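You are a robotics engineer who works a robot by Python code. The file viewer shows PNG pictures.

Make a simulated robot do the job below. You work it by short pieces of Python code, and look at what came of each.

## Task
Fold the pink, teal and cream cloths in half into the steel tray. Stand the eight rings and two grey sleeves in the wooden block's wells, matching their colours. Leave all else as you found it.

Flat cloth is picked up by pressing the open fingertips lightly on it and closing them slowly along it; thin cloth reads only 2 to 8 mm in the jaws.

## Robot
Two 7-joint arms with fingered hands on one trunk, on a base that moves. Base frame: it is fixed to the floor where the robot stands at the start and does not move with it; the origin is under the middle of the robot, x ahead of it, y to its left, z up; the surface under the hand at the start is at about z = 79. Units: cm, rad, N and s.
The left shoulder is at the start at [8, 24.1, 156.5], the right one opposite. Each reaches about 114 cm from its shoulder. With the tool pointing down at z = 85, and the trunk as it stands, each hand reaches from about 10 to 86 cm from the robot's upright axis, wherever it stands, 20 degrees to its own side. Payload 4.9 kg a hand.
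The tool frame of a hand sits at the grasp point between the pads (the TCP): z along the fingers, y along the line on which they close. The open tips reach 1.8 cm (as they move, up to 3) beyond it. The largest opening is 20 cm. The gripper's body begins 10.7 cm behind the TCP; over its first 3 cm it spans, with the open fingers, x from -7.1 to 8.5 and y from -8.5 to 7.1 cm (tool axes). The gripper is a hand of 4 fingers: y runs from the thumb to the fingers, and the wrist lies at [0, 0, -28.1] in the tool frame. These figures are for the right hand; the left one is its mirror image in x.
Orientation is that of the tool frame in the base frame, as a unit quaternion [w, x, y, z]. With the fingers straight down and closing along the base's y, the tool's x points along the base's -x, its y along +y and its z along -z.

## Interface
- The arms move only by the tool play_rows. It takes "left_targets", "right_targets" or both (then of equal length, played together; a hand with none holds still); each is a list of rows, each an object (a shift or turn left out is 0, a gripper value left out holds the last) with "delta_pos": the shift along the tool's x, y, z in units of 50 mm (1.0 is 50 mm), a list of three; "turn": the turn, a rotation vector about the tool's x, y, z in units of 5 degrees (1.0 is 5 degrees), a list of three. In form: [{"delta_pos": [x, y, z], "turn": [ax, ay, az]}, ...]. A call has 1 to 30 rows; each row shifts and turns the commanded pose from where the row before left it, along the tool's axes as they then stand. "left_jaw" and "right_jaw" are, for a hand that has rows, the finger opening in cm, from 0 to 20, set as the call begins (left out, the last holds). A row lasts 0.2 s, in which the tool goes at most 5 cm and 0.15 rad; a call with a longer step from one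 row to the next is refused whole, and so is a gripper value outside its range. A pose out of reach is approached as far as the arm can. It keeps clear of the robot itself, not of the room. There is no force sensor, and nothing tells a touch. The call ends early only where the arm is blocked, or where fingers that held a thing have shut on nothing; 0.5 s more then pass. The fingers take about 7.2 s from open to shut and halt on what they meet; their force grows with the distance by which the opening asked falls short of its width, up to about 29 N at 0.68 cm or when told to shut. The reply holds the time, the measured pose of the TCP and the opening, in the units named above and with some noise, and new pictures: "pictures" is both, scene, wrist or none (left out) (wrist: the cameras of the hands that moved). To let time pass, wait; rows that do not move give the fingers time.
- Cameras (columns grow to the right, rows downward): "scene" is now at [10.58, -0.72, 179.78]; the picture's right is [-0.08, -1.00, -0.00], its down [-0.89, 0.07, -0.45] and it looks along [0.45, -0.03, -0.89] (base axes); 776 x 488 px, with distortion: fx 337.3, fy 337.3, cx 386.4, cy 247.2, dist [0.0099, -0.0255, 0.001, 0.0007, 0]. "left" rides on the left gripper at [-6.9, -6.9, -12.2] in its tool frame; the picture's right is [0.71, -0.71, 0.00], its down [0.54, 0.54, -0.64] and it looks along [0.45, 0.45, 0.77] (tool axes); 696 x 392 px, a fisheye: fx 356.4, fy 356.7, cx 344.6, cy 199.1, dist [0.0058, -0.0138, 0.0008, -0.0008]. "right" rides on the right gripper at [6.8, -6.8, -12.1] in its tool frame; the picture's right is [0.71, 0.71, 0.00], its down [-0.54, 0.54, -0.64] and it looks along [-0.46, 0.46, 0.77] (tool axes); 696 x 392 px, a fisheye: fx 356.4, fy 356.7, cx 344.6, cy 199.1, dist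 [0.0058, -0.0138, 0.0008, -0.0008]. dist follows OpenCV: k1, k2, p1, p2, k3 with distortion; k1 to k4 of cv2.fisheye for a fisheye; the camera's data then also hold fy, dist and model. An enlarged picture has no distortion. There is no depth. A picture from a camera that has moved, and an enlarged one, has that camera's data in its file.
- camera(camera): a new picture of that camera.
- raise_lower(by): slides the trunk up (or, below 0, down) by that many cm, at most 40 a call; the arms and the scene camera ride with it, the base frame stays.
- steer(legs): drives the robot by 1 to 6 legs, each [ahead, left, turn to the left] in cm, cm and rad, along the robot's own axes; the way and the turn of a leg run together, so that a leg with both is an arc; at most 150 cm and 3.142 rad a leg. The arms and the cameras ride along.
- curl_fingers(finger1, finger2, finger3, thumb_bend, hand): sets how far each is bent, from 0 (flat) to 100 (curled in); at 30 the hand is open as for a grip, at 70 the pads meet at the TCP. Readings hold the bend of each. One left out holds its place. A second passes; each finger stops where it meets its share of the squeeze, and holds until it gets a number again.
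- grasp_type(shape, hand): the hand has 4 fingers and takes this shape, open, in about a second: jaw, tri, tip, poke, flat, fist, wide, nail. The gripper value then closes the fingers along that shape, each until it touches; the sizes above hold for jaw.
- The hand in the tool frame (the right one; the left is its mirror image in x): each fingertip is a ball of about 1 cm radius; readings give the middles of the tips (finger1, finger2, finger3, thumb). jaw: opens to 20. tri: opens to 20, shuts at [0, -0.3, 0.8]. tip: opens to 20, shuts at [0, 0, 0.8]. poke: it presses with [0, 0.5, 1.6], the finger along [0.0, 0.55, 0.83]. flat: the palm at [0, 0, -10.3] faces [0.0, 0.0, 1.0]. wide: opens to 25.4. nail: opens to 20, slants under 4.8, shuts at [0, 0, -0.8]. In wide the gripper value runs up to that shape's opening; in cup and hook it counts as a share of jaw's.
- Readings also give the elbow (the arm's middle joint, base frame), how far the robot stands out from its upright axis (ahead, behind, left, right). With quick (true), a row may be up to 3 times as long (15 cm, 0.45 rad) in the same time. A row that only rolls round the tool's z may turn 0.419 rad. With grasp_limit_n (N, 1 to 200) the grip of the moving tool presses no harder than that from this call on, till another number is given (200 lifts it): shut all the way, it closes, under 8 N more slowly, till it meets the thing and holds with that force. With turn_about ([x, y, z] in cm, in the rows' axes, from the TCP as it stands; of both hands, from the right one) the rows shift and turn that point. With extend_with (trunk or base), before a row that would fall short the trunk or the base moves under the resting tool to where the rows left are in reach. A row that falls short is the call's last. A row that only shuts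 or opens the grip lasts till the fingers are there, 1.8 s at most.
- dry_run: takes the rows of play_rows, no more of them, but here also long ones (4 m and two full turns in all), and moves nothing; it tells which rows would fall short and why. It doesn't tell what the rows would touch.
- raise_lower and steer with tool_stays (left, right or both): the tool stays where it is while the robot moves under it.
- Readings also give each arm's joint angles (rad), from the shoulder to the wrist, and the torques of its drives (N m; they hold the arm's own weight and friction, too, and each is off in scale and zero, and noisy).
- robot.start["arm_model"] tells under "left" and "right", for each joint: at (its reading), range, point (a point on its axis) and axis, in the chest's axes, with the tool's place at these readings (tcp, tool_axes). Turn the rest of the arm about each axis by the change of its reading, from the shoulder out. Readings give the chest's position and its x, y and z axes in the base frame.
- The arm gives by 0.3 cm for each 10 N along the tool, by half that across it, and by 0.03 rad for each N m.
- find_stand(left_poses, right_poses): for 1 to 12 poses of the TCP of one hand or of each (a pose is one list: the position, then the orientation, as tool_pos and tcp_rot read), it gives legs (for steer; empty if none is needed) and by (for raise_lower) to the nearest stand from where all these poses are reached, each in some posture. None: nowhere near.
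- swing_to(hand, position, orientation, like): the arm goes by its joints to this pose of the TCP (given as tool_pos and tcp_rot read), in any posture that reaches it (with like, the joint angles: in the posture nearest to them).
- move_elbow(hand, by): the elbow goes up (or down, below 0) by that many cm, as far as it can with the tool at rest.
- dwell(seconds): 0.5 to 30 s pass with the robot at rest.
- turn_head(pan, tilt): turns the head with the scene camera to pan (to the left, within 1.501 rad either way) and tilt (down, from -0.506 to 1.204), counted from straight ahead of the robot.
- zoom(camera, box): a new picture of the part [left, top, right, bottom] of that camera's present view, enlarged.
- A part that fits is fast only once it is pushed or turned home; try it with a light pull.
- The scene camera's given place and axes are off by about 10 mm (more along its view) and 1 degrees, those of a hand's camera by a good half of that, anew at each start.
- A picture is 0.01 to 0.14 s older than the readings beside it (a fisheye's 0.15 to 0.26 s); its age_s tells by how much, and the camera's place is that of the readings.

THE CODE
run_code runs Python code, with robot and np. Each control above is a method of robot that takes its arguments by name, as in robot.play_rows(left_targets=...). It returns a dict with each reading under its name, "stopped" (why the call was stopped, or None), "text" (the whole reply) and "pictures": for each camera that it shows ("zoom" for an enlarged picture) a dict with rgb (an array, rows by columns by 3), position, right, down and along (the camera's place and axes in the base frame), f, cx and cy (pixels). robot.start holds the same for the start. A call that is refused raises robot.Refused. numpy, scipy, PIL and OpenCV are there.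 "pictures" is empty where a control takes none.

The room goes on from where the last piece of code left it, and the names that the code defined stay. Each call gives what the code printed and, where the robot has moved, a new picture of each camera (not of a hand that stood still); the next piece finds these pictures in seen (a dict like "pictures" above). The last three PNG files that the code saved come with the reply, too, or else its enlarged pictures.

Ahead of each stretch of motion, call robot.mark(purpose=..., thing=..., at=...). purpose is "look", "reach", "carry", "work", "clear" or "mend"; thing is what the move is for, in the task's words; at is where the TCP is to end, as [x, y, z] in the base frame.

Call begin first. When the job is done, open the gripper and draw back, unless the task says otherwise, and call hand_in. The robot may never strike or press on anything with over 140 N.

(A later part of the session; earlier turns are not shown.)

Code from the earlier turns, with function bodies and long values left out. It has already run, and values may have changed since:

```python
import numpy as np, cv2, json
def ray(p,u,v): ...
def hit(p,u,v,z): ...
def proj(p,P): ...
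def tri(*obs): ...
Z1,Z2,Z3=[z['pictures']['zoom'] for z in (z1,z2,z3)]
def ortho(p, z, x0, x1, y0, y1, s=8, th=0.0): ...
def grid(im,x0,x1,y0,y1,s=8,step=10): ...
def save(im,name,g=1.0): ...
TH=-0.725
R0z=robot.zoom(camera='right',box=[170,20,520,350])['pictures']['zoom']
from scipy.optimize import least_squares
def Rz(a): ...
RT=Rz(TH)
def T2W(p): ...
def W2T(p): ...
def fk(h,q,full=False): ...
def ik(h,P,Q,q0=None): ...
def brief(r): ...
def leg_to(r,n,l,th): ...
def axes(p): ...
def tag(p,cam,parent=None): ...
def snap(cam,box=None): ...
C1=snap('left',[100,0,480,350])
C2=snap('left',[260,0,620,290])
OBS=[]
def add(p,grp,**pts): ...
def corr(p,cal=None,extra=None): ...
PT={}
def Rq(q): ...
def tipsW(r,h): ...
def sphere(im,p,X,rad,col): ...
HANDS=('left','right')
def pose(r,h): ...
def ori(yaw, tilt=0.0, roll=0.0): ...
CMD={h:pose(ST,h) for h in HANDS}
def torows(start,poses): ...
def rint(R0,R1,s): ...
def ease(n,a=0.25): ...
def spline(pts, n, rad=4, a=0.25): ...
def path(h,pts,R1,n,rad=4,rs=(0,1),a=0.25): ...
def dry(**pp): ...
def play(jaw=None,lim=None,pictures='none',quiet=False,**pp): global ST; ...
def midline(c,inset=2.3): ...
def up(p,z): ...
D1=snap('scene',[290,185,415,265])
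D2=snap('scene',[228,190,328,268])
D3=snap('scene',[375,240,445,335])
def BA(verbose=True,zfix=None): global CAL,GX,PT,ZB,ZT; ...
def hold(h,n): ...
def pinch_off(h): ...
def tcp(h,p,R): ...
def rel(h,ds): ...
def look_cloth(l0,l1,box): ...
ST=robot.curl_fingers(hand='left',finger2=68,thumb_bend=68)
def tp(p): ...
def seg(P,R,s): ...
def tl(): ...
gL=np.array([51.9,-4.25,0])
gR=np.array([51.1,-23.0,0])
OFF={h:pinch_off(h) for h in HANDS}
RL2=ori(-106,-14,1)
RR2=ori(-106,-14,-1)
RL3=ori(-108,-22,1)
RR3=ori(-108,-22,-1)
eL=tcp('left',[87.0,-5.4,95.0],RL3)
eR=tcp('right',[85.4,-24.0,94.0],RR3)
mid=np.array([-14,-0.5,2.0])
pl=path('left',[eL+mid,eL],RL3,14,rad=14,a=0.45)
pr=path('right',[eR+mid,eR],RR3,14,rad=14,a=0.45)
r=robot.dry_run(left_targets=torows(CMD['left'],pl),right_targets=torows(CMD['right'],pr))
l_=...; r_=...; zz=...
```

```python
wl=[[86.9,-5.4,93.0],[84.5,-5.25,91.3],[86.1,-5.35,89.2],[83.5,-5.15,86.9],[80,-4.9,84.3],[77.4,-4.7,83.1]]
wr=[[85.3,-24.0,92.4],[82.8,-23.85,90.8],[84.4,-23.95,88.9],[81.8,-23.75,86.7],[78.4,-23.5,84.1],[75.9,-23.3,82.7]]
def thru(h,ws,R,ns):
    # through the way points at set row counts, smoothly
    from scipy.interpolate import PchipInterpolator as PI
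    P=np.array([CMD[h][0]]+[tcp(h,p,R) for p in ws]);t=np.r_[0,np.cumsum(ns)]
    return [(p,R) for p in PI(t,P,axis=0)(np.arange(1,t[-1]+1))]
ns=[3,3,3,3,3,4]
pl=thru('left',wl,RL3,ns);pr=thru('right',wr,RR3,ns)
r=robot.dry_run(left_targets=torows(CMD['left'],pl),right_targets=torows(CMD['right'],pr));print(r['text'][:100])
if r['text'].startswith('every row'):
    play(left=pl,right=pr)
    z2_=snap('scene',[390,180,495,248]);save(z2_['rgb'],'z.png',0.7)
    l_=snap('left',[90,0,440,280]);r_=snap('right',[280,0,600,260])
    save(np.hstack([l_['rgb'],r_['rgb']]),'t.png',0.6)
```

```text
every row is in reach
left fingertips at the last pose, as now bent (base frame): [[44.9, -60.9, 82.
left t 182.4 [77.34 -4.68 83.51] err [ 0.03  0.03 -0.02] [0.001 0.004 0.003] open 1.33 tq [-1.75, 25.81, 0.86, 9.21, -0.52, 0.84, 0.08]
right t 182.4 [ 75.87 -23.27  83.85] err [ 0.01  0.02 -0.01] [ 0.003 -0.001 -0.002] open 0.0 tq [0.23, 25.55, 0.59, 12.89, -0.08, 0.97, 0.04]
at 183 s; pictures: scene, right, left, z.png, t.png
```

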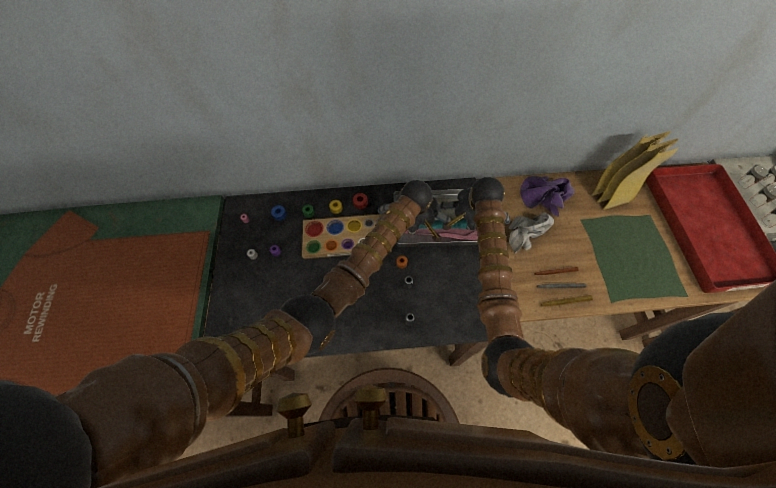

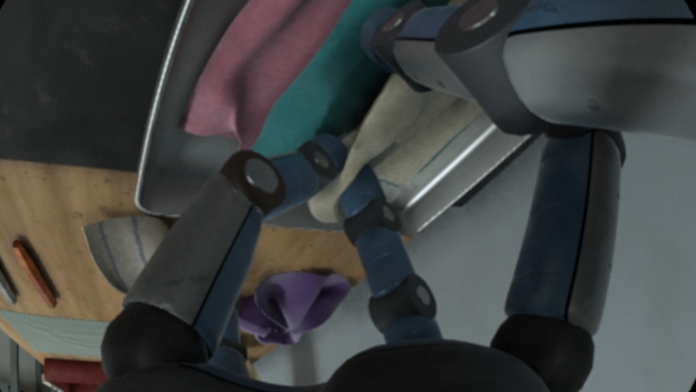

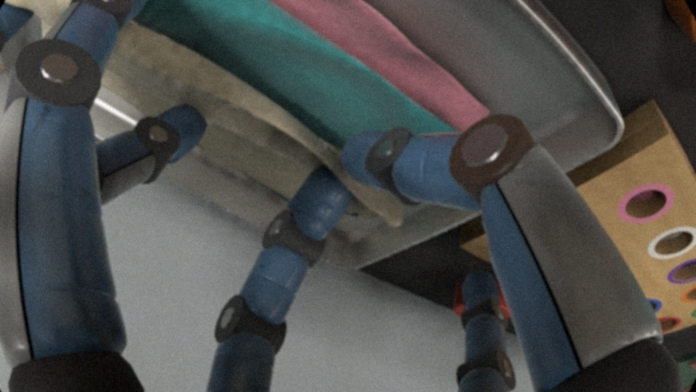

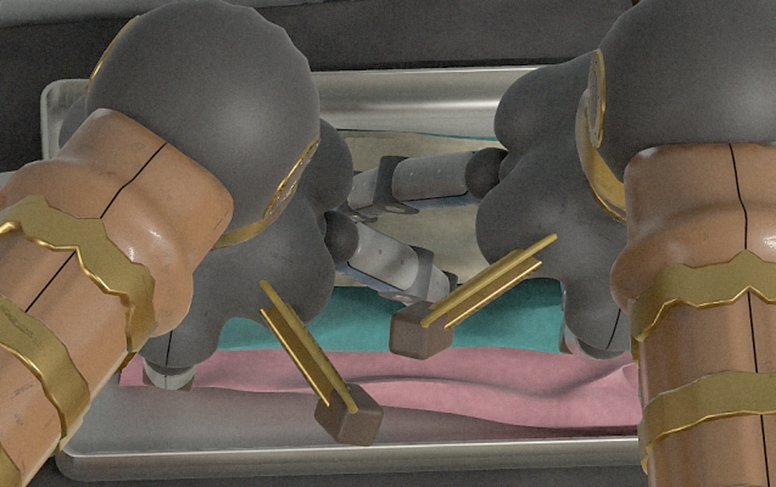

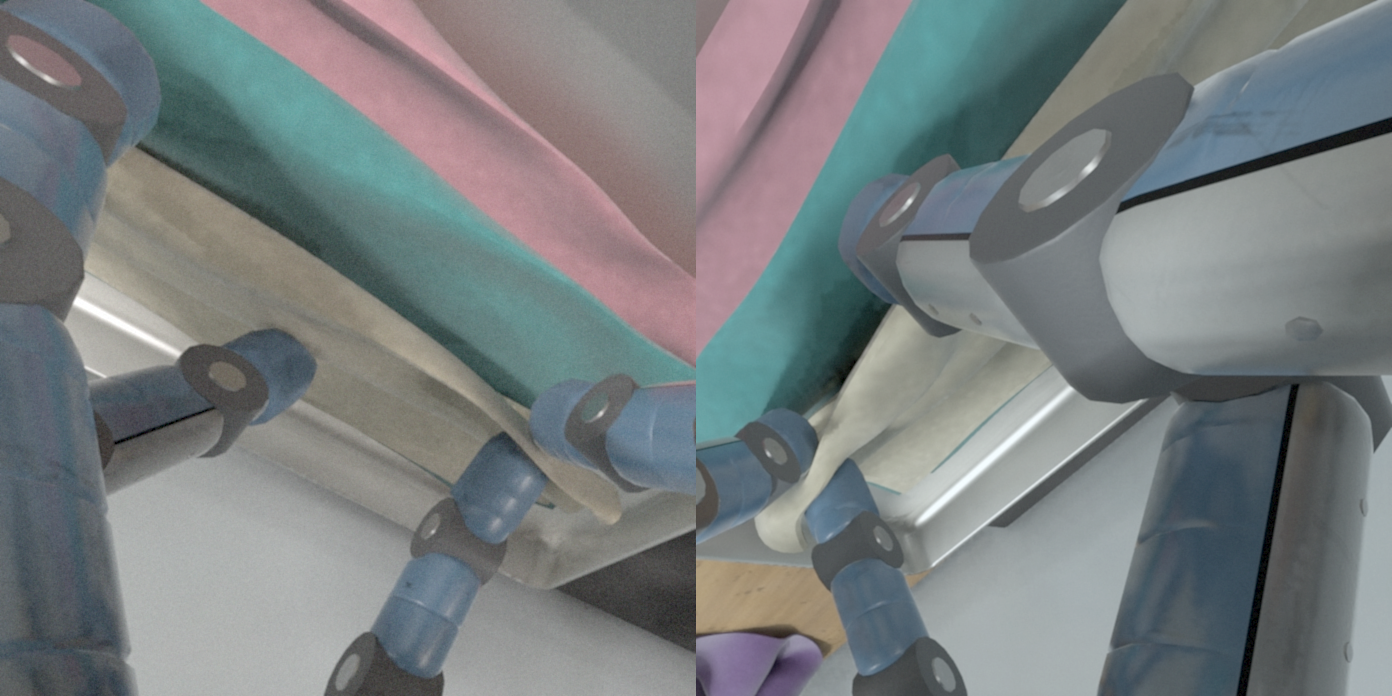

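```python
robot.mark(purpose='clear',thing='cream cloth',at=T2W([74,13,96.5]).tolist())
ds=[(0,0,0),(-.2,0,0),(-.65,0,0),(-1.2,0,0),(-1.8,0,.1),(-2.4,0,.35),(-2.9,0,.9),(-3.4,0,1.8),(-3.8,0,3.0),(-4,0,4.4)]
pl=rel('left',ds);pr=rel('right',ds)
keep=dict(CMD)
CMD['left']=pl[-1];CMD['right']=pr[-1]
RLj=ori(-135);RRj=ori(-45)
def nostart(n,a=0.3):
    t=(np.arange(n)+0.5)/n;v=np.minimum(1,np.minimum(t/a+0.7,(1-t)/a+0.15));return np.cumsum(v)/v.sum()
P2=path('left',[[73.3,-4,92],[74,16,96.5]],RLj,12,rad=4,a=0.2,rs=(0.1,1))+[(np.array([74,16,96.5]),RLj)]*8
Q2=path('right',[[71.5,-24,91],[70,-27,93],[52,-26,95]],RRj,20,rad=4,a=0.25,rs=(0.3,1))
CMD.update(keep);pl+=P2;pr+=Q2
print([round(float(np.min(np.linalg.norm(seg(p,R_,-1)[:,None]-seg(q,Q_,1)[None],axis=2))),1) for (p,R_),(q,Q_) in zip(pl,pr)])
r=robot.dry_run(left_targets=torows(CMD['left'],pl),right_targets=torows(CMD['right'],pr));print(r['text'][:300])
print(max(np.linalg.norm(x['turn'])*0.0873 for x in torows(CMD['right'],pr)))
```

```text
[4.5, 4.5, 4.5, 4.5, 4.5, 4.5, 4.5, 4.5, 4.5, 4.5, 4.2, 3.9, 4.6, 5.8, 7.3, 8.7, 9.8, 10.7, 12.5, 15.1, 17.5, 19.2, 20.4, 22.0, 23.8, 25.9, 27.7, 29.2, 30.2, 30.8]
every row is in reach
left fingertips at the last pose, as now bent (base frame): [[54.4, -37.8, 95.9], [66.0, -38.0, 96.1], [77.5, -36.4, 95.9], [65.9, -36.0, 96.0]]
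right fingertips at the last pose, as now bent (base frame): [[21.0, -42.5, 94.4], [22.3, -53.9, 93.9], [22.4, -65.6, 94.4], [20.4, -
0.10120801648893629
at 183 s; pictures: scene
```

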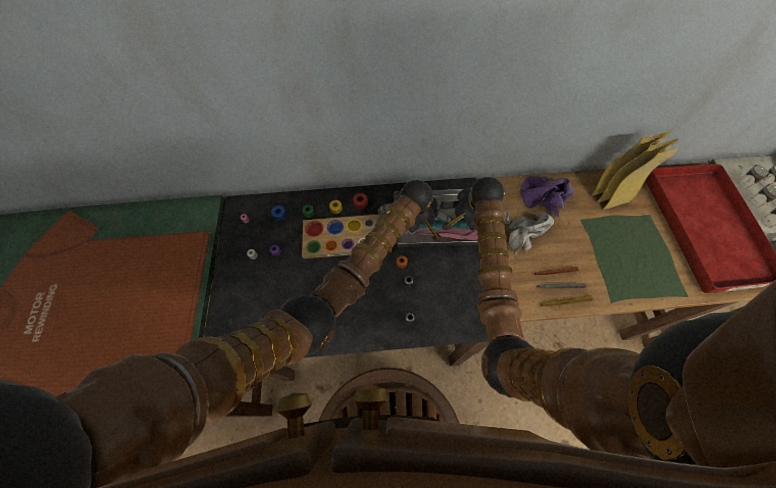

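```python
play(left=pl,right=pr,jaw=2.8)
z2_=snap('scene',[385,180,500,252]);save(z2_['rgb'],'z.png',0.8)
save(grid(ortho(corr(z2_),80,64,95,-34,6,20,TH),64,95,-34,6,20,5),'o.png',0.8)
```

```text
left t 189.6 [74.02 15.97 96.56] err [ 0.02 -0.03  0.06] [ 0.001  0.001 -0.   ] open 2.77 tq [-1.49, 23.64, 1.32, 9.0, -0.17, -0.08, 0.05]
right t 189.6 [ 52.   -26.    94.99] err [-0.    0.   -0.01] [-0.002 -0.004  0.005] open 2.92 tq [-0.44, 13.79, 0.85, 11.56, 0.2, -0.09, 0.18]
at 190 s; pictures: scene, right, left, z.png, o.png
```

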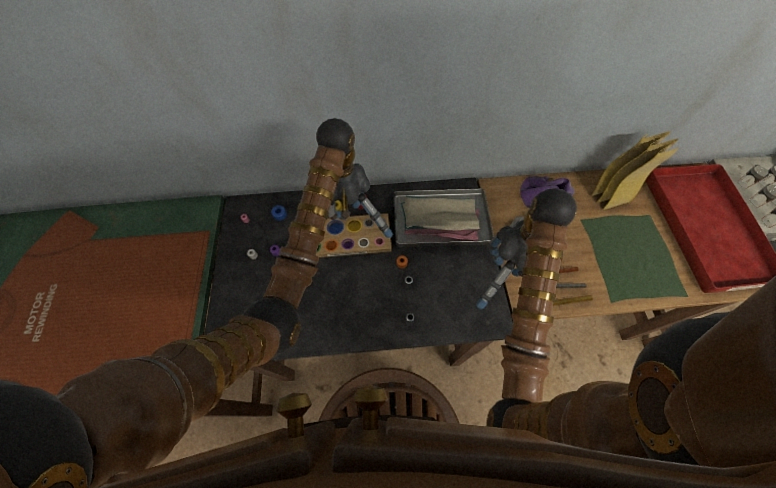

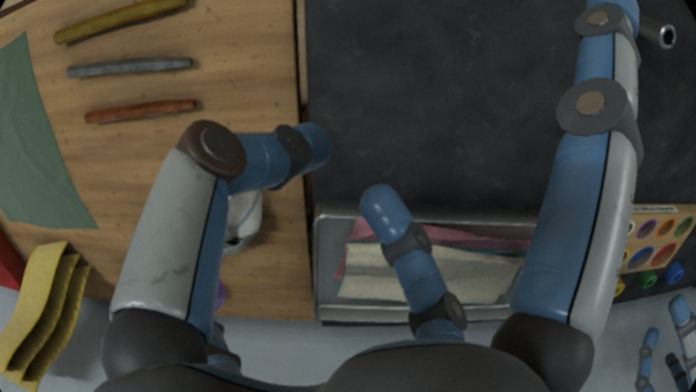

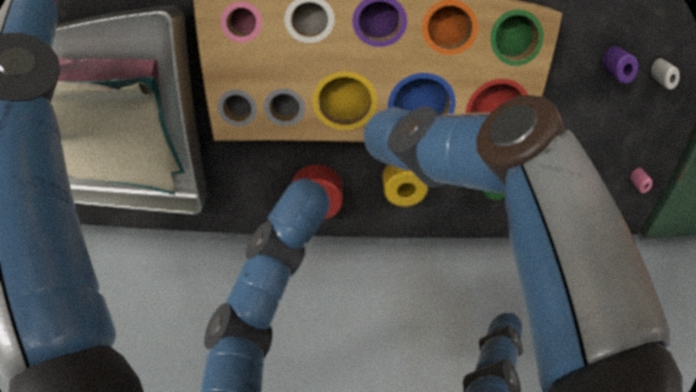

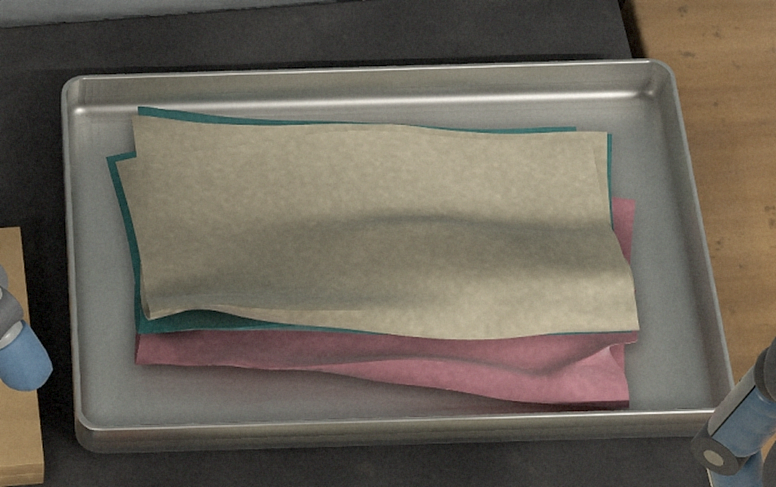

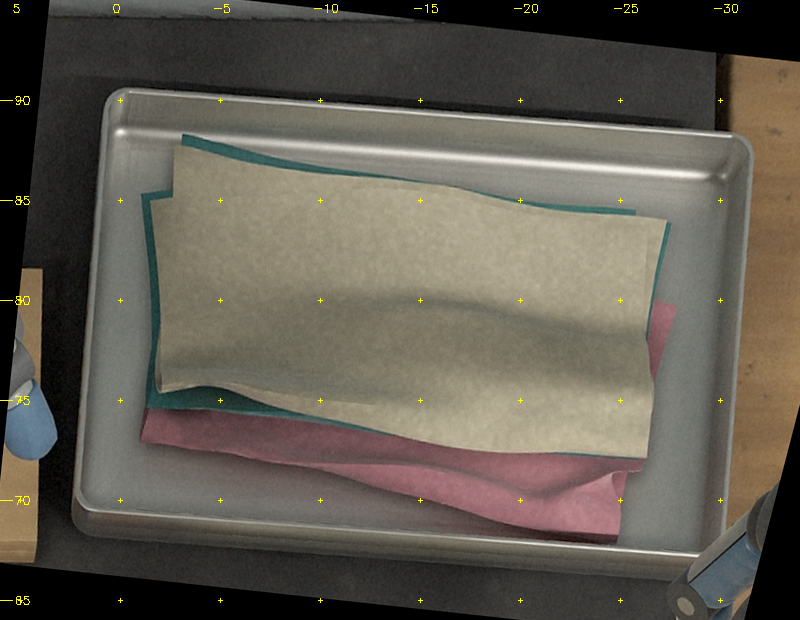

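```python
l_=snap('left',[50,20,220,210]);r_=snap('right',[310,190,540,330]);s_=snap('scene',[396,188,446,245])
save(np.hstack([l_['rgb'],r_['rgb']]),'t.png',0.6);save(s_['rgb'],'z.png',0.7)
```

```text
at 190 s; pictures: t.png, z.png
```

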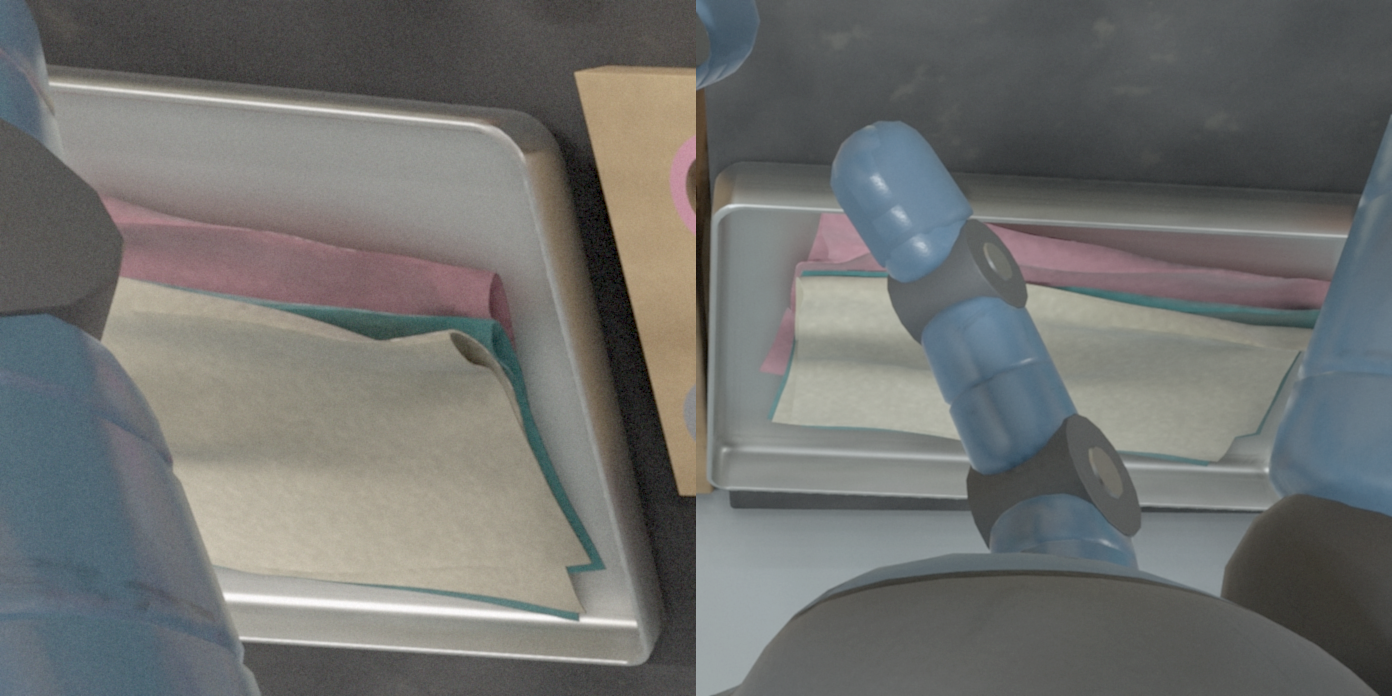

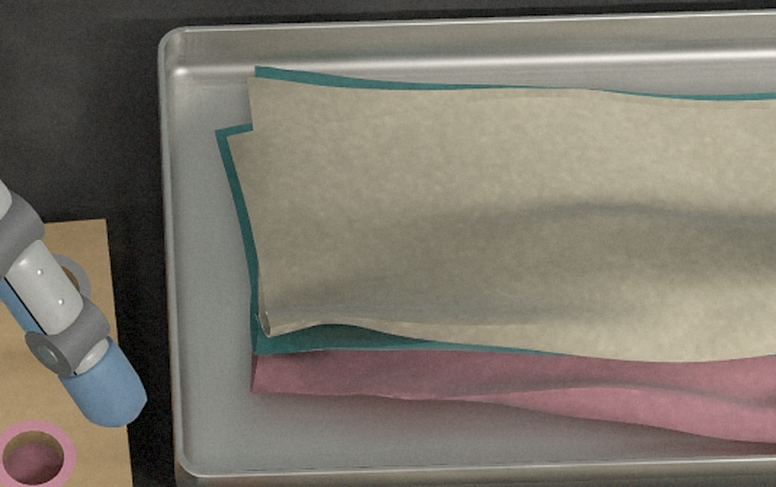

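```python
for nm,o in dict(creamfold=[(s_,266,334),(l_,468,336)],creamtop=[(s_,264,315),(l_,455,337)],tealfold=[(s_,258,354),(l_,497,321)],pinkfold=[(s_,251,392),(l_,495,274)],ctop=[(s_,228,137),(l_,591,563)],cbot=[(s_,248,78),(l_,583,611)]).items():
    X,e=tri(*[(corr(p),u,v) for p,u,v in o]);print(nm,W2T(X).round(2),e)
G1=snap('left',[200,0,400,150]);G2=snap('left',[380,0,580,150]);G3=snap('left',[580,20,696,210])
save(np.hstack([G1['rgb'],G2['rgb']]),'t.png',0.8)
save(np.vstack([grid(ortho(corr(p),ZB,65,84,2,35,36,TH),65,84,2,35,36,2) for p in (D1,)]),'o.png',0.8)
```

```text
creamfold [74.94 -1.77 80.82] [0.06, 0.06]
creamtop [74.78 -1.55 82.12] [0.32, 0.32]
tealfold [74.95 -1.52 79.25] [0.06, 0.06]
pinkfold [73.37 -1.04 79.1 ] [0.05, 0.05]
ctop [85.83 -1.71 78.72] [0.06, 0.06]
cbot [88.57 -2.91 78.84] [0.03, 0.03]
at 190 s; pictures: t.png, o.png
```

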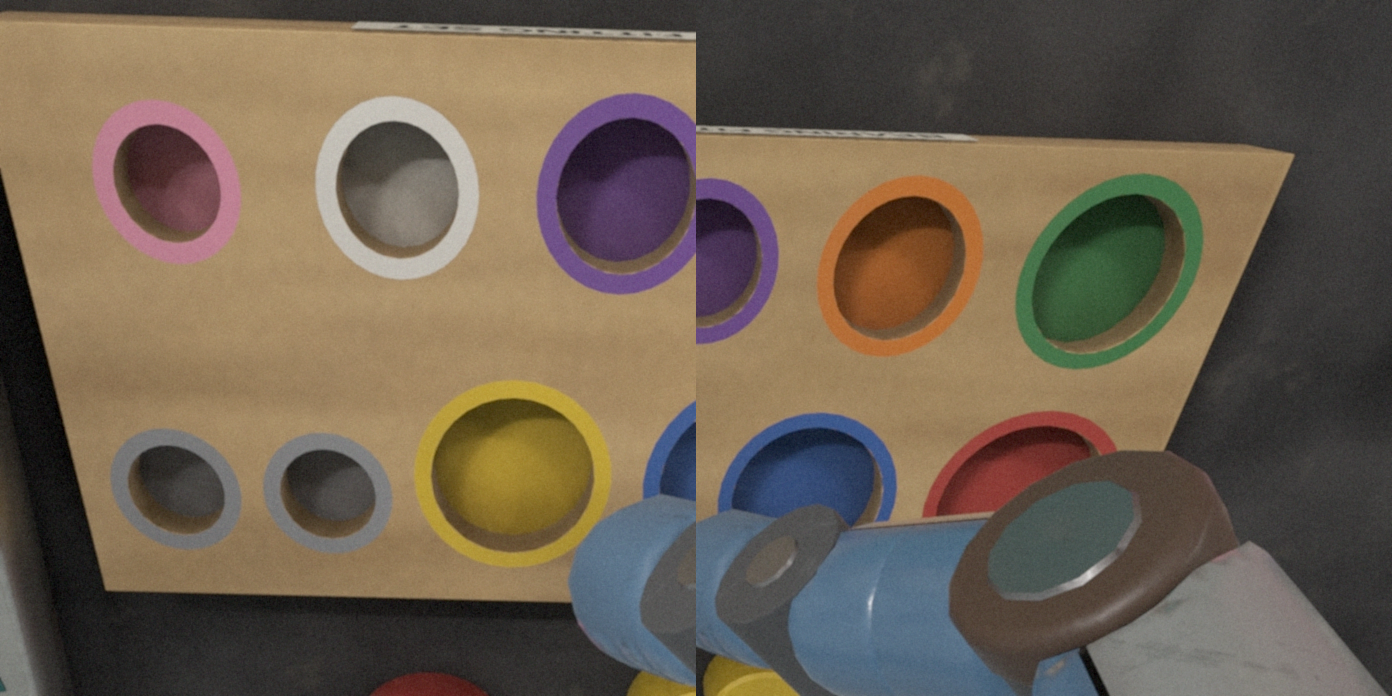

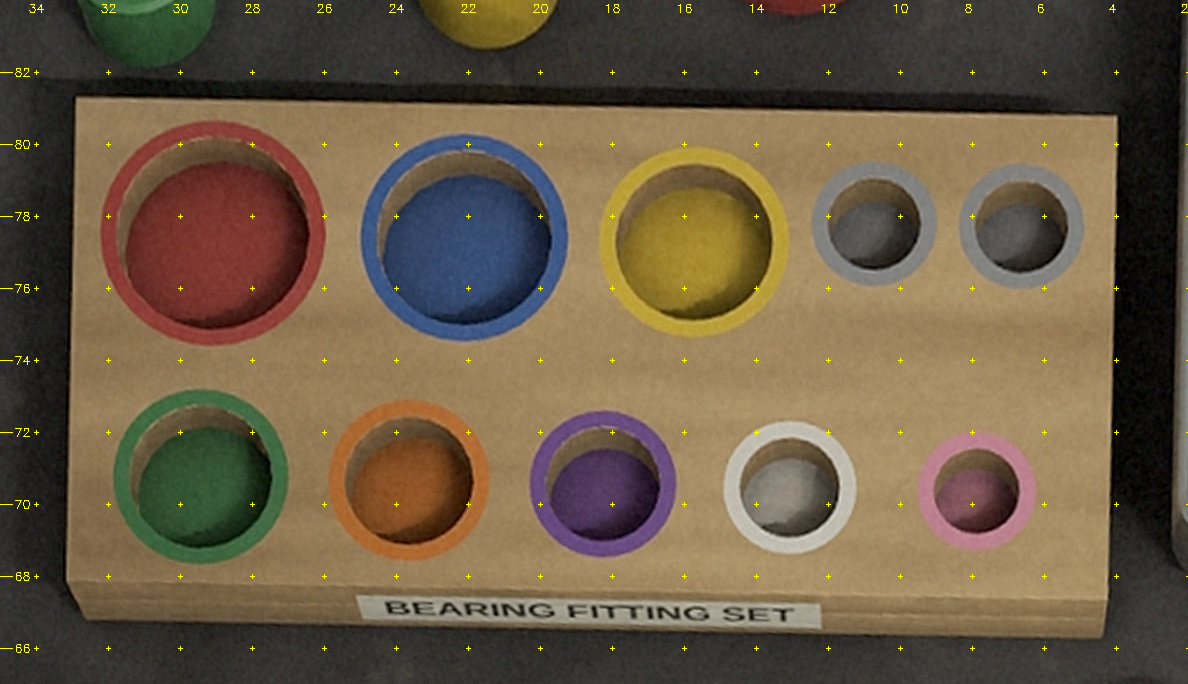

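```python
from scipy.ndimage import map_coordinates, gaussian_filter
def fitcircle(p,c,z,r,win=0.22,it=3,free_r=True,arc=None,raw=False,thr=0.25):
    # c in the table frame; finds the colour edge near radius r in the plane z
    q=p if raw else corr(p);im=p.setdefault('sm',gaussian_filter(p['rgb'].astype(float),(1,1,0)))
    H,W=im.shape[:2];c=np.array(c[:2],float)
    t=np.linspace(0,2*np.pi,120,endpoint=False) if arc is None else np.radians(np.linspace(arc[0],arc[1],80))
    for k in range(it):
        w=win if k==0 else min(win,0.12);rr=r+np.linspace(-w,w,41)
        P=np.stack([c[0]+np.outer(np.cos(t),rr),c[1]+np.outer(np.sin(t),rr),np.full((len(t),41),z)],-1)
        uv=proj(q,P.reshape(-1,3)@RT.T).reshape(len(t),41,2)
        ok=((uv[...,0]>1)&(uv[...,0]<W-2)&(uv[...,1]>1)&(uv[...,1]<H-2)).all(1)
        if ok.sum()<20: return None
        v=np.stack([map_coordinates(im[...,j],[uv[...,1],uv[...,0]],order=1,mode='nearest') for j in range(3)],-1)
        g=np.linalg.norm(np.gradient(gaussian_filter(v,(0,1.2,0)),axis=1),axis=2);g[:,[0,1,-2,-1]]=0
        j=g.argmax(1);m=g.max(1);ok&=(j>2)&(j<38)&(m>thr*np.median(m[ok]))
        if ok.sum()<15: return None
        rj=rr[j];E=c+np.c_[np.cos(t),np.sin(t)]*rj[:,None];E=E[ok]
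        s=least_squares(lambda x:np.r_[np.linalg.norm(E-x[:2],axis=1)-x[2],0 if free_r else 30*(x[2]-r)],np.r_[c,r],loss='cauchy',f_scale=0.02)
        c=s.x[:2];r=s.x[2]
    return c,r,float((np.abs(s.fun[:-1])<0.035).sum()/len(t))
WD=dict(red=5.33,blue=4.83,yellow=4.36,green=3.95,orange=3.55,purple=3.15,white=2.75,pink=2.4,g1=2.55,g2=2.55)
def wells_in(p,names=None,minq=0.55,show=True):
    out={}
    for k in (names or WD):
        f=fitcircle(p,W2T(PT['w_'+k]),ZB,WD[k]/2+0.45,win=0.27)
        if f and f[2]>minq and abs(f[1]-WD[k]/2-0.45)<0.12:
            out[k]=f
    if show: print(p['cam'],{k:((f[0]-W2T(PT['w_'+k])[:2]).round(2).tolist(),round(2*f[1]-WD[k],2),round(f[2],2)) for k,f in out.items()})
    return out
def reg_wells(p,grp,sig=0.5,**kw):
    global OBS
    w=wells_in(p,**kw);OBS=[o for o in OBS if not(o[0] is p and o[1][2:] in w and o[1][:2]=='w_')]
    add(p,grp,**{'w_'+k:proj(corr(p),T2W([*f[0],ZB]))[0] for k,f in w.items()});p['sig']=sig
for p,g in((Z1,'s0'),(R0z,'r0'),(C1,'l1'),(C2,'l1'),(D1,'s2'),(G1,'l3'),(G2,'l3')): reg_wells(p,g,0.8)
BA(verbose=True,zfix=79.15)
for k,v in PT.items():
    if k[0] in 'wr': print(k,W2T(v).round(2))
```

```text
scene {'red': ([-0.03, 0.25], np.float64(0.93), 0.88), 'blue': ([0.03, 0.24], np.float64(0.93), 0.89), 'yellow': ([0.07, 0.2], np.float64(0.91), 0.68), 'green': ([0.03, 0.21], np.float64(0.92), 0.87), 'orange': ([0.01, 0.21], np.float64(0.91), 0.86), 'purple': ([0.03, 0.19], np.float64(0.92), 0.85), 'white': ([0.06, 0.19], np.float64(0.94), 0.93), 'pink': ([0.1, 0.17], np.float64(0.89), 0.82), 'g1': ([0.07, 0.18], np.float64(0.93), 0.84), 'g2': ([0.11, 0.2], np.float64(0.92), 0.81)}
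right {'red': ([-0.02, 0.02], np.float64(0.89), 0.87), 'blue': ([0.02, 0.03], np.float64(0.88), 0.95), 'yellow': ([0.07, 0.01], np.float64(0.9), 0.95), 'green': ([0.05, -0.02], np.float64(0.87), 0.85), 'orange': ([0.04, 0.0], np.float64(0.9), 0.91), 'purple': ([0.03, -0.01], np.float64(0.89), 0.99), 'white': ([0.07, -0.0], np.float64(0.94), 1.0), 'pink': ([0.1, -0.0], np.float64(0.89), 1.0), 'g1': ([0.05, 0.02], np.float64(0.92), 0.99), 'g2': ([0.08, 0.03], np.float64(0.92), 1.0)}
left {'red': ([-0.17, 0.11], np.float64(0.91), 0.97), 'blue': ([-0.14, 0.11], np.float64(0.91), 0.82), 'green': ([-0.1, 0.09], np.float64(0.89), 0.95), 'orange': ([-0.12, 0.09], np.float64(0.92), 0.98), 'purple': ([-0.14, 0.06], np.float64(0.92), 1.0), 'white': ([-0.11, 0.05], np.float64(0.96), 0.69)}
left {'orange': ([-0.13, 0.08], np.float64(0.92), 0.64), 'purple': ([-0.14, 0.06], np.float64(0.92), 1.0), 'white': ([-0.11, 0.05], np.float64(0.96), 1.0)}
scene {'red': ([-0.08, 0.02], np.float64(0.92), 0.99), 'blue': ([-0.04, 0.03], np.float64(0.92), 1.0), 'yellow': ([0.0, -0.01], np.float64(0.9), 1.0), 'green': ([0.01, -0.01], np.float64(0.91), 1.0), 'orange': ([-0.01, -0.0], np.float64(0.92), 0.99), 'purple': ([-0.01, -0.02], np.float64(0.92), 1.0), 'white': ([0.02, -0.01], np.float64(0.93), 1.0), 'pink': ([0.04, -0.02], np.float64(0.88), 1.0), 'g1': ([-0.02, -0.0], np.float64(0.92), 1.0), 'g2': ([0.01, 0.01], np.float64(0.92), 0.99)}
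left {'yellow': ([0.05, 0.28], np.float64(0.92), 0.99), 'purple': ([0.01, 0.27], np.float64(0.93), 0.75), 'white': ([0.03, 0.26], np.float64(0.94), 1.0), 'pink': ([0.05, 0.26], np.float64(0.89), 1.0), 'g1': ([0.02, 0.28], np.float64(0.93), 1.0), 'g2': ([0.03, 0.29], np.float64(0.93), 1.0)}
left {'orange': ([0.02, 0.31], np.float64(0.94), 1.0)}
s0 0.81 []
s0 0.52 []
s0 0.39 []
r0 0.49 []
s1 0.3 []
s1 0.38 []
s1 0.6 []
r1 1.32 [('c_pNL', [3.8, 2.9])]
l1 0.4 []
l1 0.64 []
l0 0.29 []
s2 0.41 []
r2 0.49 []
r2 0.52 []
l2 0.43 []
l3 0.07 []
l3 0.06 []
fix right [-3.1  3.7]; fix right [-4.2 -0.6]; fix left [-2.1  3.6]; fix left [ 2.5 -0.1]; fix left [-4.8 -5.3]; fix left [10.7 10.5]; fix left [12.2 -2.9]; fix right [  6.7 -11.9]; fix right [ 4.1 -7.9]; 
scene [ 1.05 -0.4   0.53] [-0.02 -0.01  1.08] sd [0.21 0.25 0.14] [0.13 0.12 0.09]
left [-0.12  0.2   1.15] [ 0.05  0.22 -0.47] sd [0.05 0.05 0.05] [0.1  0.12 0.09]
right [-0.08 -0.04 -1.26] [-0.36 -0.01  0.12] sd [0.05 0.05 0.06] [0.11 0.1  0.1 ]
cloth z 79.15 +- 0.04 block z 81.32
r_blue [85.92 41.62 81.35]
r_green [85.49 31.49 81.43]
r_orange [62.68  1.39 81.6 ]
r_pink [84.85 53.29 81.48]
r_purple [71.28 42.21 81.54]
r_red [87.72 13.09 81.43]
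r_white [70.74 49.64 81.4 ]
r_yellow [86.25 21.82 81.44]
w_blue [77.41 22.23 81.32]
w_g1 [77.81 10.84 81.32]
w_g2 [77.73  6.76 81.32]
w_green [70.76 29.55 81.32]
w_orange [70.65 23.77 81.32]
w_pink [70.36  7.99 81.32]
w_purple [70.56 18.37 81.32]
w_red [77.53 29.22 81.32]
w_white [70.46 13.18 81.32]
w_yellow [77.3  15.85 81.32]
at 190 s; pictures: none, as the robot has not moved
```

```python
RD=dict(red=5.0,blue=4.5,yellow=4.0,green=3.6,orange=3.2,purple=2.8,white=2.4,pink=2.0)
ZR=81.45
for k in RD:
    for nm,p in(('D1',D1),('D2',D2),('Z1',Z1),('R0z',R0z),('G3',G3)):
        c=W2T(PT['r_'+k]);f=fitcircle(p,c,c[2],RD[k]/2,win=0.3,arc=(-75,75))
        if f and f[2]>0.7: print(k,nm,(f[0]-c[:2]).round(2),round(2*f[1],2),round(f[2],2))
robot.mark(purpose='reach',thing='red ring',at=T2W(up(W2T(PT['r_red']),81.8)).tolist())
ST=robot.grasp_type(shape='jaw',hand='left')
ST=robot.raise_lower(by=-8);print(ST['stopped']);brief(ST)
for h in HANDS: CMD[h]=pose(ST,h)
```

```text
red D1 [-0.11 -0.04] 5.16 0.97
red R0z [-0.09 -0.05] 5.24 0.88
blue D2 [-0.08 -0.02] 4.72 1.0
blue Z1 [-0.    0.25] 4.66 0.71
yellow D1 [-0.1  -0.07] 4.16 1.0
yellow D2 [-0.08 -0.04] 4.13 0.75
yellow Z1 [-0.03  0.17] 4.18 0.86
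yellow R0z [-0.08 -0.09] 4.3 0.76
green D1 [-0.09 -0.09] 3.79 0.95
green D2 [-0.09 -0.09] 3.79 0.96
green Z1 [-0.04  0.18] 3.81 0.72
green R0z [-0.1  -0.13] 3.98 0.9
orange D1 [-0.13  0.  ] 3.45 0.94
purple D2 [-0.14 -0.06] 3.08 0.95
purple Z1 [-0.09  0.21] 2.99 0.91
white Z1 [-0.03  0.3 ] 2.59 0.85
white G3 [-0.02  0.42] 2.72 0.71
pink D2 [-0.08 -0.1 ] 2.22 0.97
pink Z1 [-0.08  0.19] 2.22 0.74
None
stopped None t 192.2
left T [74.01 16.02 88.55] open 20.02 q [-0.227, 0.375, -0.133, 1.504, 0.049, -1.873, -0.412] tq [-1.3, 23.29, 0.68, 9.08, -0.23, 0.02, 0.1]
right T [ 52.02 -25.98  87.08] open 2.92 q [0.25, -0.127, 0.096, 2.084, 0.014, -1.951, -1.138] tq [0.0, 13.04, 0.25, 11.69, 0.08, 0.09, 0.04]
at 192 s; pictures: scene, right, left
```

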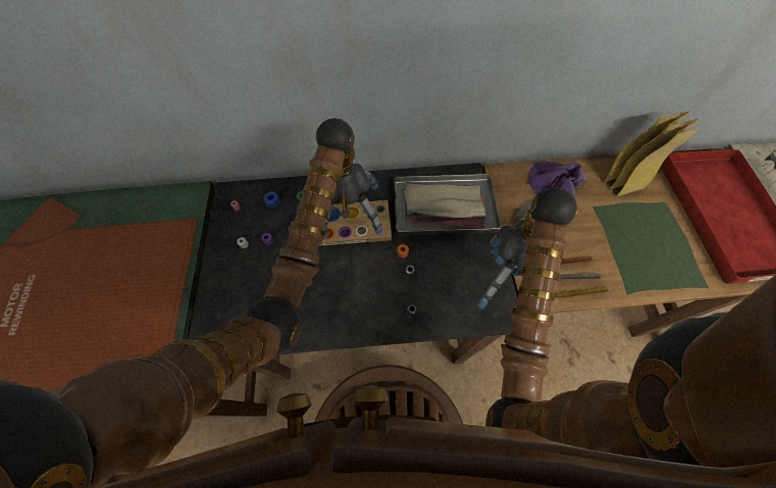

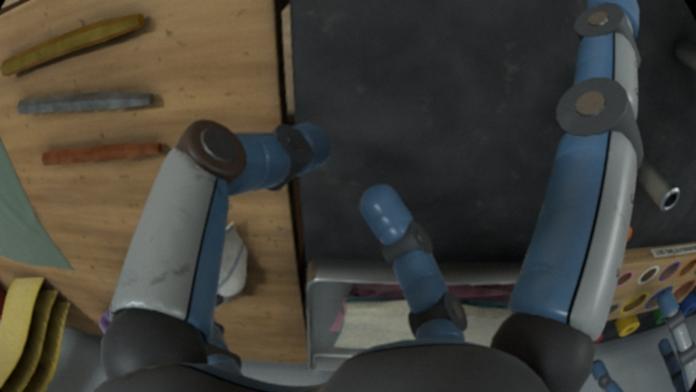

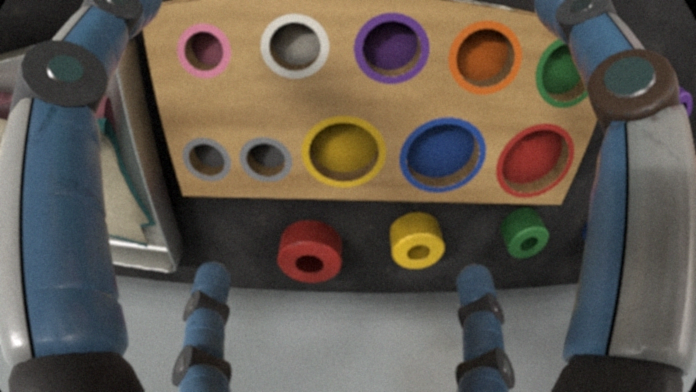

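```python
H1=snap('left',[160,0,400,200]);H2=snap('left',[380,10,600,210]);H3=snap('left',[265,200,455,300]);H4=snap('left',[490,195,565,270])
reg_wells(H1,'l4');reg_wells(H2,'l4')
for p in(H1,H2):
    for k in WD:
        f=fitcircle(p,W2T(PT['w_'+k]),ZB,WD[k]/2,win=0.27,arc=(120,240))
        g=fitcircle(p,W2T(PT['w_'+k]),ZB,WD[k]/2,win=0.27)
        if g and g[2]>0.5: print(k,(g[0]-W2T(PT['w_'+k])[:2]).round(2),round(2*g[1],3),round(g[2],2))
save(np.hstack([H1['rgb'],H3['rgb']]),'t.png',0.7)
```

```text
left {'yellow': ([-0.06, 0.11], np.float64(0.92), 1.0), 'purple': ([-0.06, 0.1], np.float64(0.92), 0.58), 'white': ([-0.05, 0.11], np.float64(0.94), 1.0), 'pink': ([-0.06, 0.12], np.float64(0.88), 1.0), 'g1': ([-0.06, 0.11], np.float64(0.93), 1.0), 'g2': ([-0.07, 0.13], np.float64(0.92), 1.0)}
left {'red': ([-0.02, 0.16], np.float64(0.95), 1.0), 'blue': ([-0.03, 0.12], np.float64(0.94), 1.0), 'green': ([-0.05, 0.14], np.float64(0.92), 0.62), 'orange': ([-0.05, 0.11], np.float64(0.93), 1.0), 'purple': ([-0.06, 0.1], np.float64(0.92), 0.62)}
yellow [-0.07  0.11] 4.346 1.0
purple [-0.06  0.11] 3.16 0.59
white [-0.06  0.11] 2.762 1.0
pink [-0.06  0.12] 2.355 1.0
g1 [-0.08  0.12] 2.543 1.0
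g2 [-0.09  0.13] 2.538 1.0
red [0.01 0.17] 5.413 0.82
blue [-0.01  0.14] 4.899 0.88
green [-0.04  0.15] 4.011 0.6
orange [-0.06  0.1 ] 3.553 1.0
purple [-0.06  0.09] 3.156 0.57
at 192 s; pictures: t.png
```

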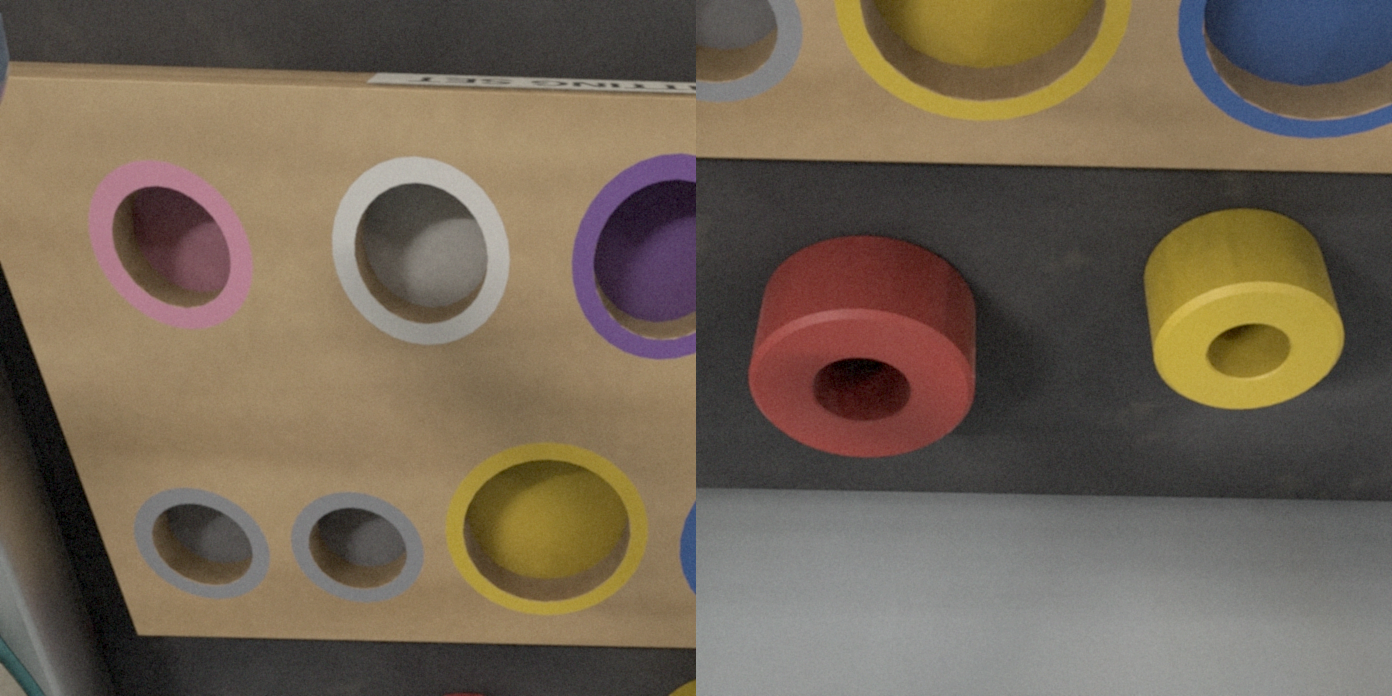

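```python
WD=dict(red=5.35,blue=4.85,yellow=4.35,green=3.95,orange=3.55,purple=3.15,white=2.75,pink=2.35,g1=2.55,g2=2.55)
RD={k:v-0.15 for k,v in WD.items()}
ZTAB=79.1;CH=0.1
def cyl_outline(q,c,zb,R,H,n=160):
    # outline points of an upright chamfered cylinder, table frame
    t=np.linspace(0,2*np.pi,n,endpoint=False);P=[];lab=[]
    for j,(z,r) in enumerate(((zb,R-CH),(zb+CH,R),(zb+H-CH,R),(zb+H,R-CH))):
        P.append(np.c_[c[0]+r*np.cos(t),c[1]+r*np.sin(t),np.full(n,z)]);lab+=[(j,a_) for a_ in t]
    P=np.vstack(P);uv=proj(q,P@RT.T)
    hull=cv2.convexHull(uv.astype(np.float32),returnPoints=False,clockwise=False)[:,0]
    return P[hull],uv[hull],hull
def fitcyl(p,c,zb,R,H,free='',win=12,draw=None,tips=None,part='all',col=None):
    q=corr(p);im=p.setdefault('sm',gaussian_filter(p['rgb'].astype(float),(1,1,0)));Hh,W=im.shape[:2]
    x=np.array([c[0],c[1],zb,R,H],float);idx=[0,1]+[{'z':2,'r':3,'h':4}[f] for f in free]
    for it in range(4):
        P,uv,_=cyl_outline(q,x[:2],*x[2:])
        # densify along the outline
        S=[];N=[]
        for i in range(len(P)):
            j=(i+1)%len(P);d=uv[j]-uv[i];L=np.linalg.norm(d)
            if L<1e-6: continue
            for s in (np.arange(max(1,int(L/4)))+0.5)/max(1,int(L/4)): S.append(P[i]+(P[j]-P[i])*s);N.append([d[1]/L,-d[0]/L])
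        S=np.array(S);N=np.array(N);U=proj(q,S@RT.T)
        rel_=np.c_[(S[:,:2]-x[:2])/x[3],(S[:,2]-x[2])/x[4]]
        w=win if it==0 else (6 if it==1 else 4);o=np.arange(-w,w+.01,0.5)
        G=U[:,None]+N[:,None]*o[None,:,None]
        ok=((G[...,0]>1)&(G[...,0]<W-2)&(G[...,1]>1)&(G[...,1]<Hh-2)).all(1)
        if part=='low': ok&=rel_[:,2]<0.6
        if tips is not None:
            cam=q['position'];dS=S@RT.T-cam;dS/=np.linalg.norm(dS,axis=1)[:,None]
            for X in tips:
                D=np.linalg.norm(X-cam);ok&=np.arccos(np.clip(dS@((X-cam)/D),-1,1))>1.2/D
        v=np.stack([map_coordinates(im[...,j],[G[...,1],G[...,0]],order=1,mode='nearest') for j in range(3)],-1)
        g=np.linalg.norm(np.gradient(gaussian_filter(v,(0,1.5,0)),axis=1),axis=2);g[:,[0,1,-2,-1]]=0
        j=g.argmax(1);m=g.max(1);ok&=(j>2)&(j<len(o)-3)&(m>0.6)
        E=U+N*o[j][:,None]
        def f(y):
            xx=x.copy();xx[idx]=y;Pp=np.c_[xx[:2]+rel_[ok,:2]*xx[3],xx[2]+rel_[ok,2]*xx[4]]
            return ((proj(q,Pp@RT.T)-E[ok])*N[ok]).sum(1)
        s=least_squares(f,x[idx],loss='cauchy',f_scale=0.8);x[idx]=s.x
    inl=np.abs(s.fun)<1.2
    if draw is not None:
        for (a_,b_),i in zip(E[ok],inl): cv2.circle(draw,(int(round(a_)),int(round(b_))),1,(0,255,0) if i else (255,0,255),-1)
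    return x,round(float(inl.sum()/len(S)),2)
BA(verbose=False,zfix=79.15)
for k,p in(('red',H3),('yellow',H3),('green',H4),('red',D1),('yellow',D1),('green',D1),('blue',D2),('purple',D2),('white',D2),('pink',D2),('orange',D3)):
    c=W2T(PT['r_'+k]);x,ql=fitcyl(p,c,ZTAB,RD[k]/2,2.4,free='rh');x2,q2=fitcyl(p,c,ZTAB,RD[k]/2,2.4)
    print(k,p['cam'],x[:2].round(2),'D',round(2*x[3],2),'H',round(x[4],2),ql,'|',x2[:2].round(2),q2)
for k,v in PT.items():
    if k[0] in 'w': print(k,W2T(v).round(2),end=' ')
```

```text
scene [ 1.07 -0.39  0.53] [-0.01 -0.03  1.08] sd [0.21 0.25 0.14] [0.13 0.12 0.09]
left [-0.11  0.22  1.17] [ 0.08  0.17 -0.53] sd [0.04 0.04 0.04] [0.09 0.1  0.08]
right [-0.07 -0.04 -1.25] [-0.36 -0.02  0.12] sd [0.05 0.05 0.06] [0.11 0.1  0.1 ]
cloth z 79.14 +- 0.04 block z 81.32
red left [87.59 13.25] D 5.19 H 2.5 1.0 | [87.72 13.23] 0.67
yellow left [86.15 21.95] D 4.2 H 2.51 0.99 | [86.15 21.95] 0.62
green left [85.43 31.6 ] D 3.8 H 2.5 1.0 | [85.43 31.61] 0.74
red scene [87.56 13.08] D 5.15 H 2.51 1.0 | [87.6  13.08] 1.0
yellow scene [86.12 21.78] D 4.17 H 2.47 0.99 | [86.14 21.79] 0.99
green scene [85.37 31.42] D 3.78 H 2.45 0.96 | [85.39 31.43] 0.96
blue scene [85.77 41.59] D 4.67 H 2.48 1.0 | [85.8  41.61] 0.99
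purple scene [71.25 42.2 ] D 2.98 H 2.45 1.0 | [71.26 42.21] 1.0
white scene [70.92 49.68] D 3.03 H 2.28 0.42 | [71.06 49.75] 0.24
pink scene [84.78 53.22] D 2.17 H 2.5 1.0 | [84.81 53.24] 1.0
orange scene [62.63  1.39] D 3.37 H 2.45 1.0 | [62.64  1.39] 1.0
w_blue [77.4  22.26 81.32] w_g1 [77.8  10.87 81.32] w_g2 [77.72  6.79 81.32] w_green [70.75 29.57 81.32] w_orange [70.64 23.78 81.32] w_pink [70.36  8.02 81.32] w_purple [70.54 18.39 81.32] w_red [77.53 29.26 81.32] w_white [70.45 13.2  81.32] w_yellow [77.29 15.88 81.32]
at 192 s; pictures: none, as the robot has not moved
```

```python
HR=2.5;ZG=81.9
RJ={'left':ori(-135),'right':ori(-45)}
RING=dict(red=[87.59,13.25],yellow=[86.15,21.95],green=[85.43,31.6],blue=[85.8,41.76],purple=[71.28,42.35],white=[70.72,49.8],pink=[84.8,53.38],orange=[62.65,1.4])
def zoom_at(h,c,z,size):
    full=snap(h);u,v=proj(corr(full),T2W([c[0],c[1],z]))[0];d=np.linalg.norm(T2W([c[0],c[1],z])-full['position']);s=max(40,size/d*356/2)
    return snap(h,[max(0,u-s),max(0,v-s),min(696,u+s),min(392,v+s)])
def tipsT(h): return np.array([W2T(x) for x in tipsW(ST,h)])
pl=path('left',[up(RING['red'],87.5),up(RING['red'],84.4)],RJ['left'],22,rad=3,a=0.45)
r=robot.dry_run(left_targets=torows(CMD['left'],pl));print(r['text'][:100])
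if r['text'].startswith('every row'):
    play(left=pl,jaw=7.0,lim=10)
    print(ST['left_fingertips'],ST['left_joint angles'])
    p=zoom_at('left',RING['red'],80.5,11);im=p['rgb'].copy()
    x,ql=fitcyl(p,RING['red'],ZTAB,2.6,HR,free='rh',draw=im,tips=tipsW(ST,'left'));print(x.round(2),ql,tipsT('left').mean(0).round(2));save(im,'t.png',0.7)
```

```text
every row is in reach
left fingertips at the last pose, as now bent (base frame): [[63.3, -48.8, 83.
left t 196.8 [87.64 13.14 84.39] err [ 0.05 -0.11 -0.01] [ 0.001  0.001 -0.   ] open 6.99 tq [-0.9, 31.57, 0.72, 9.15, -0.38, -0.15, 0.07]
[[-4.54, -0.07, 0.8], [0.02, 4.4, 0.82], [4.45, -0.07, 0.82], [0.04, -4.48, 0.76]] [-0.251, 0.749, -0.122, 0.785, 0.082, -1.529, -0.44]
[87.6  13.1  79.1   2.57  2.45] 1.0 [87.59 13.17 83.59]
at 197 s; pictures: scene, left, t.png
```

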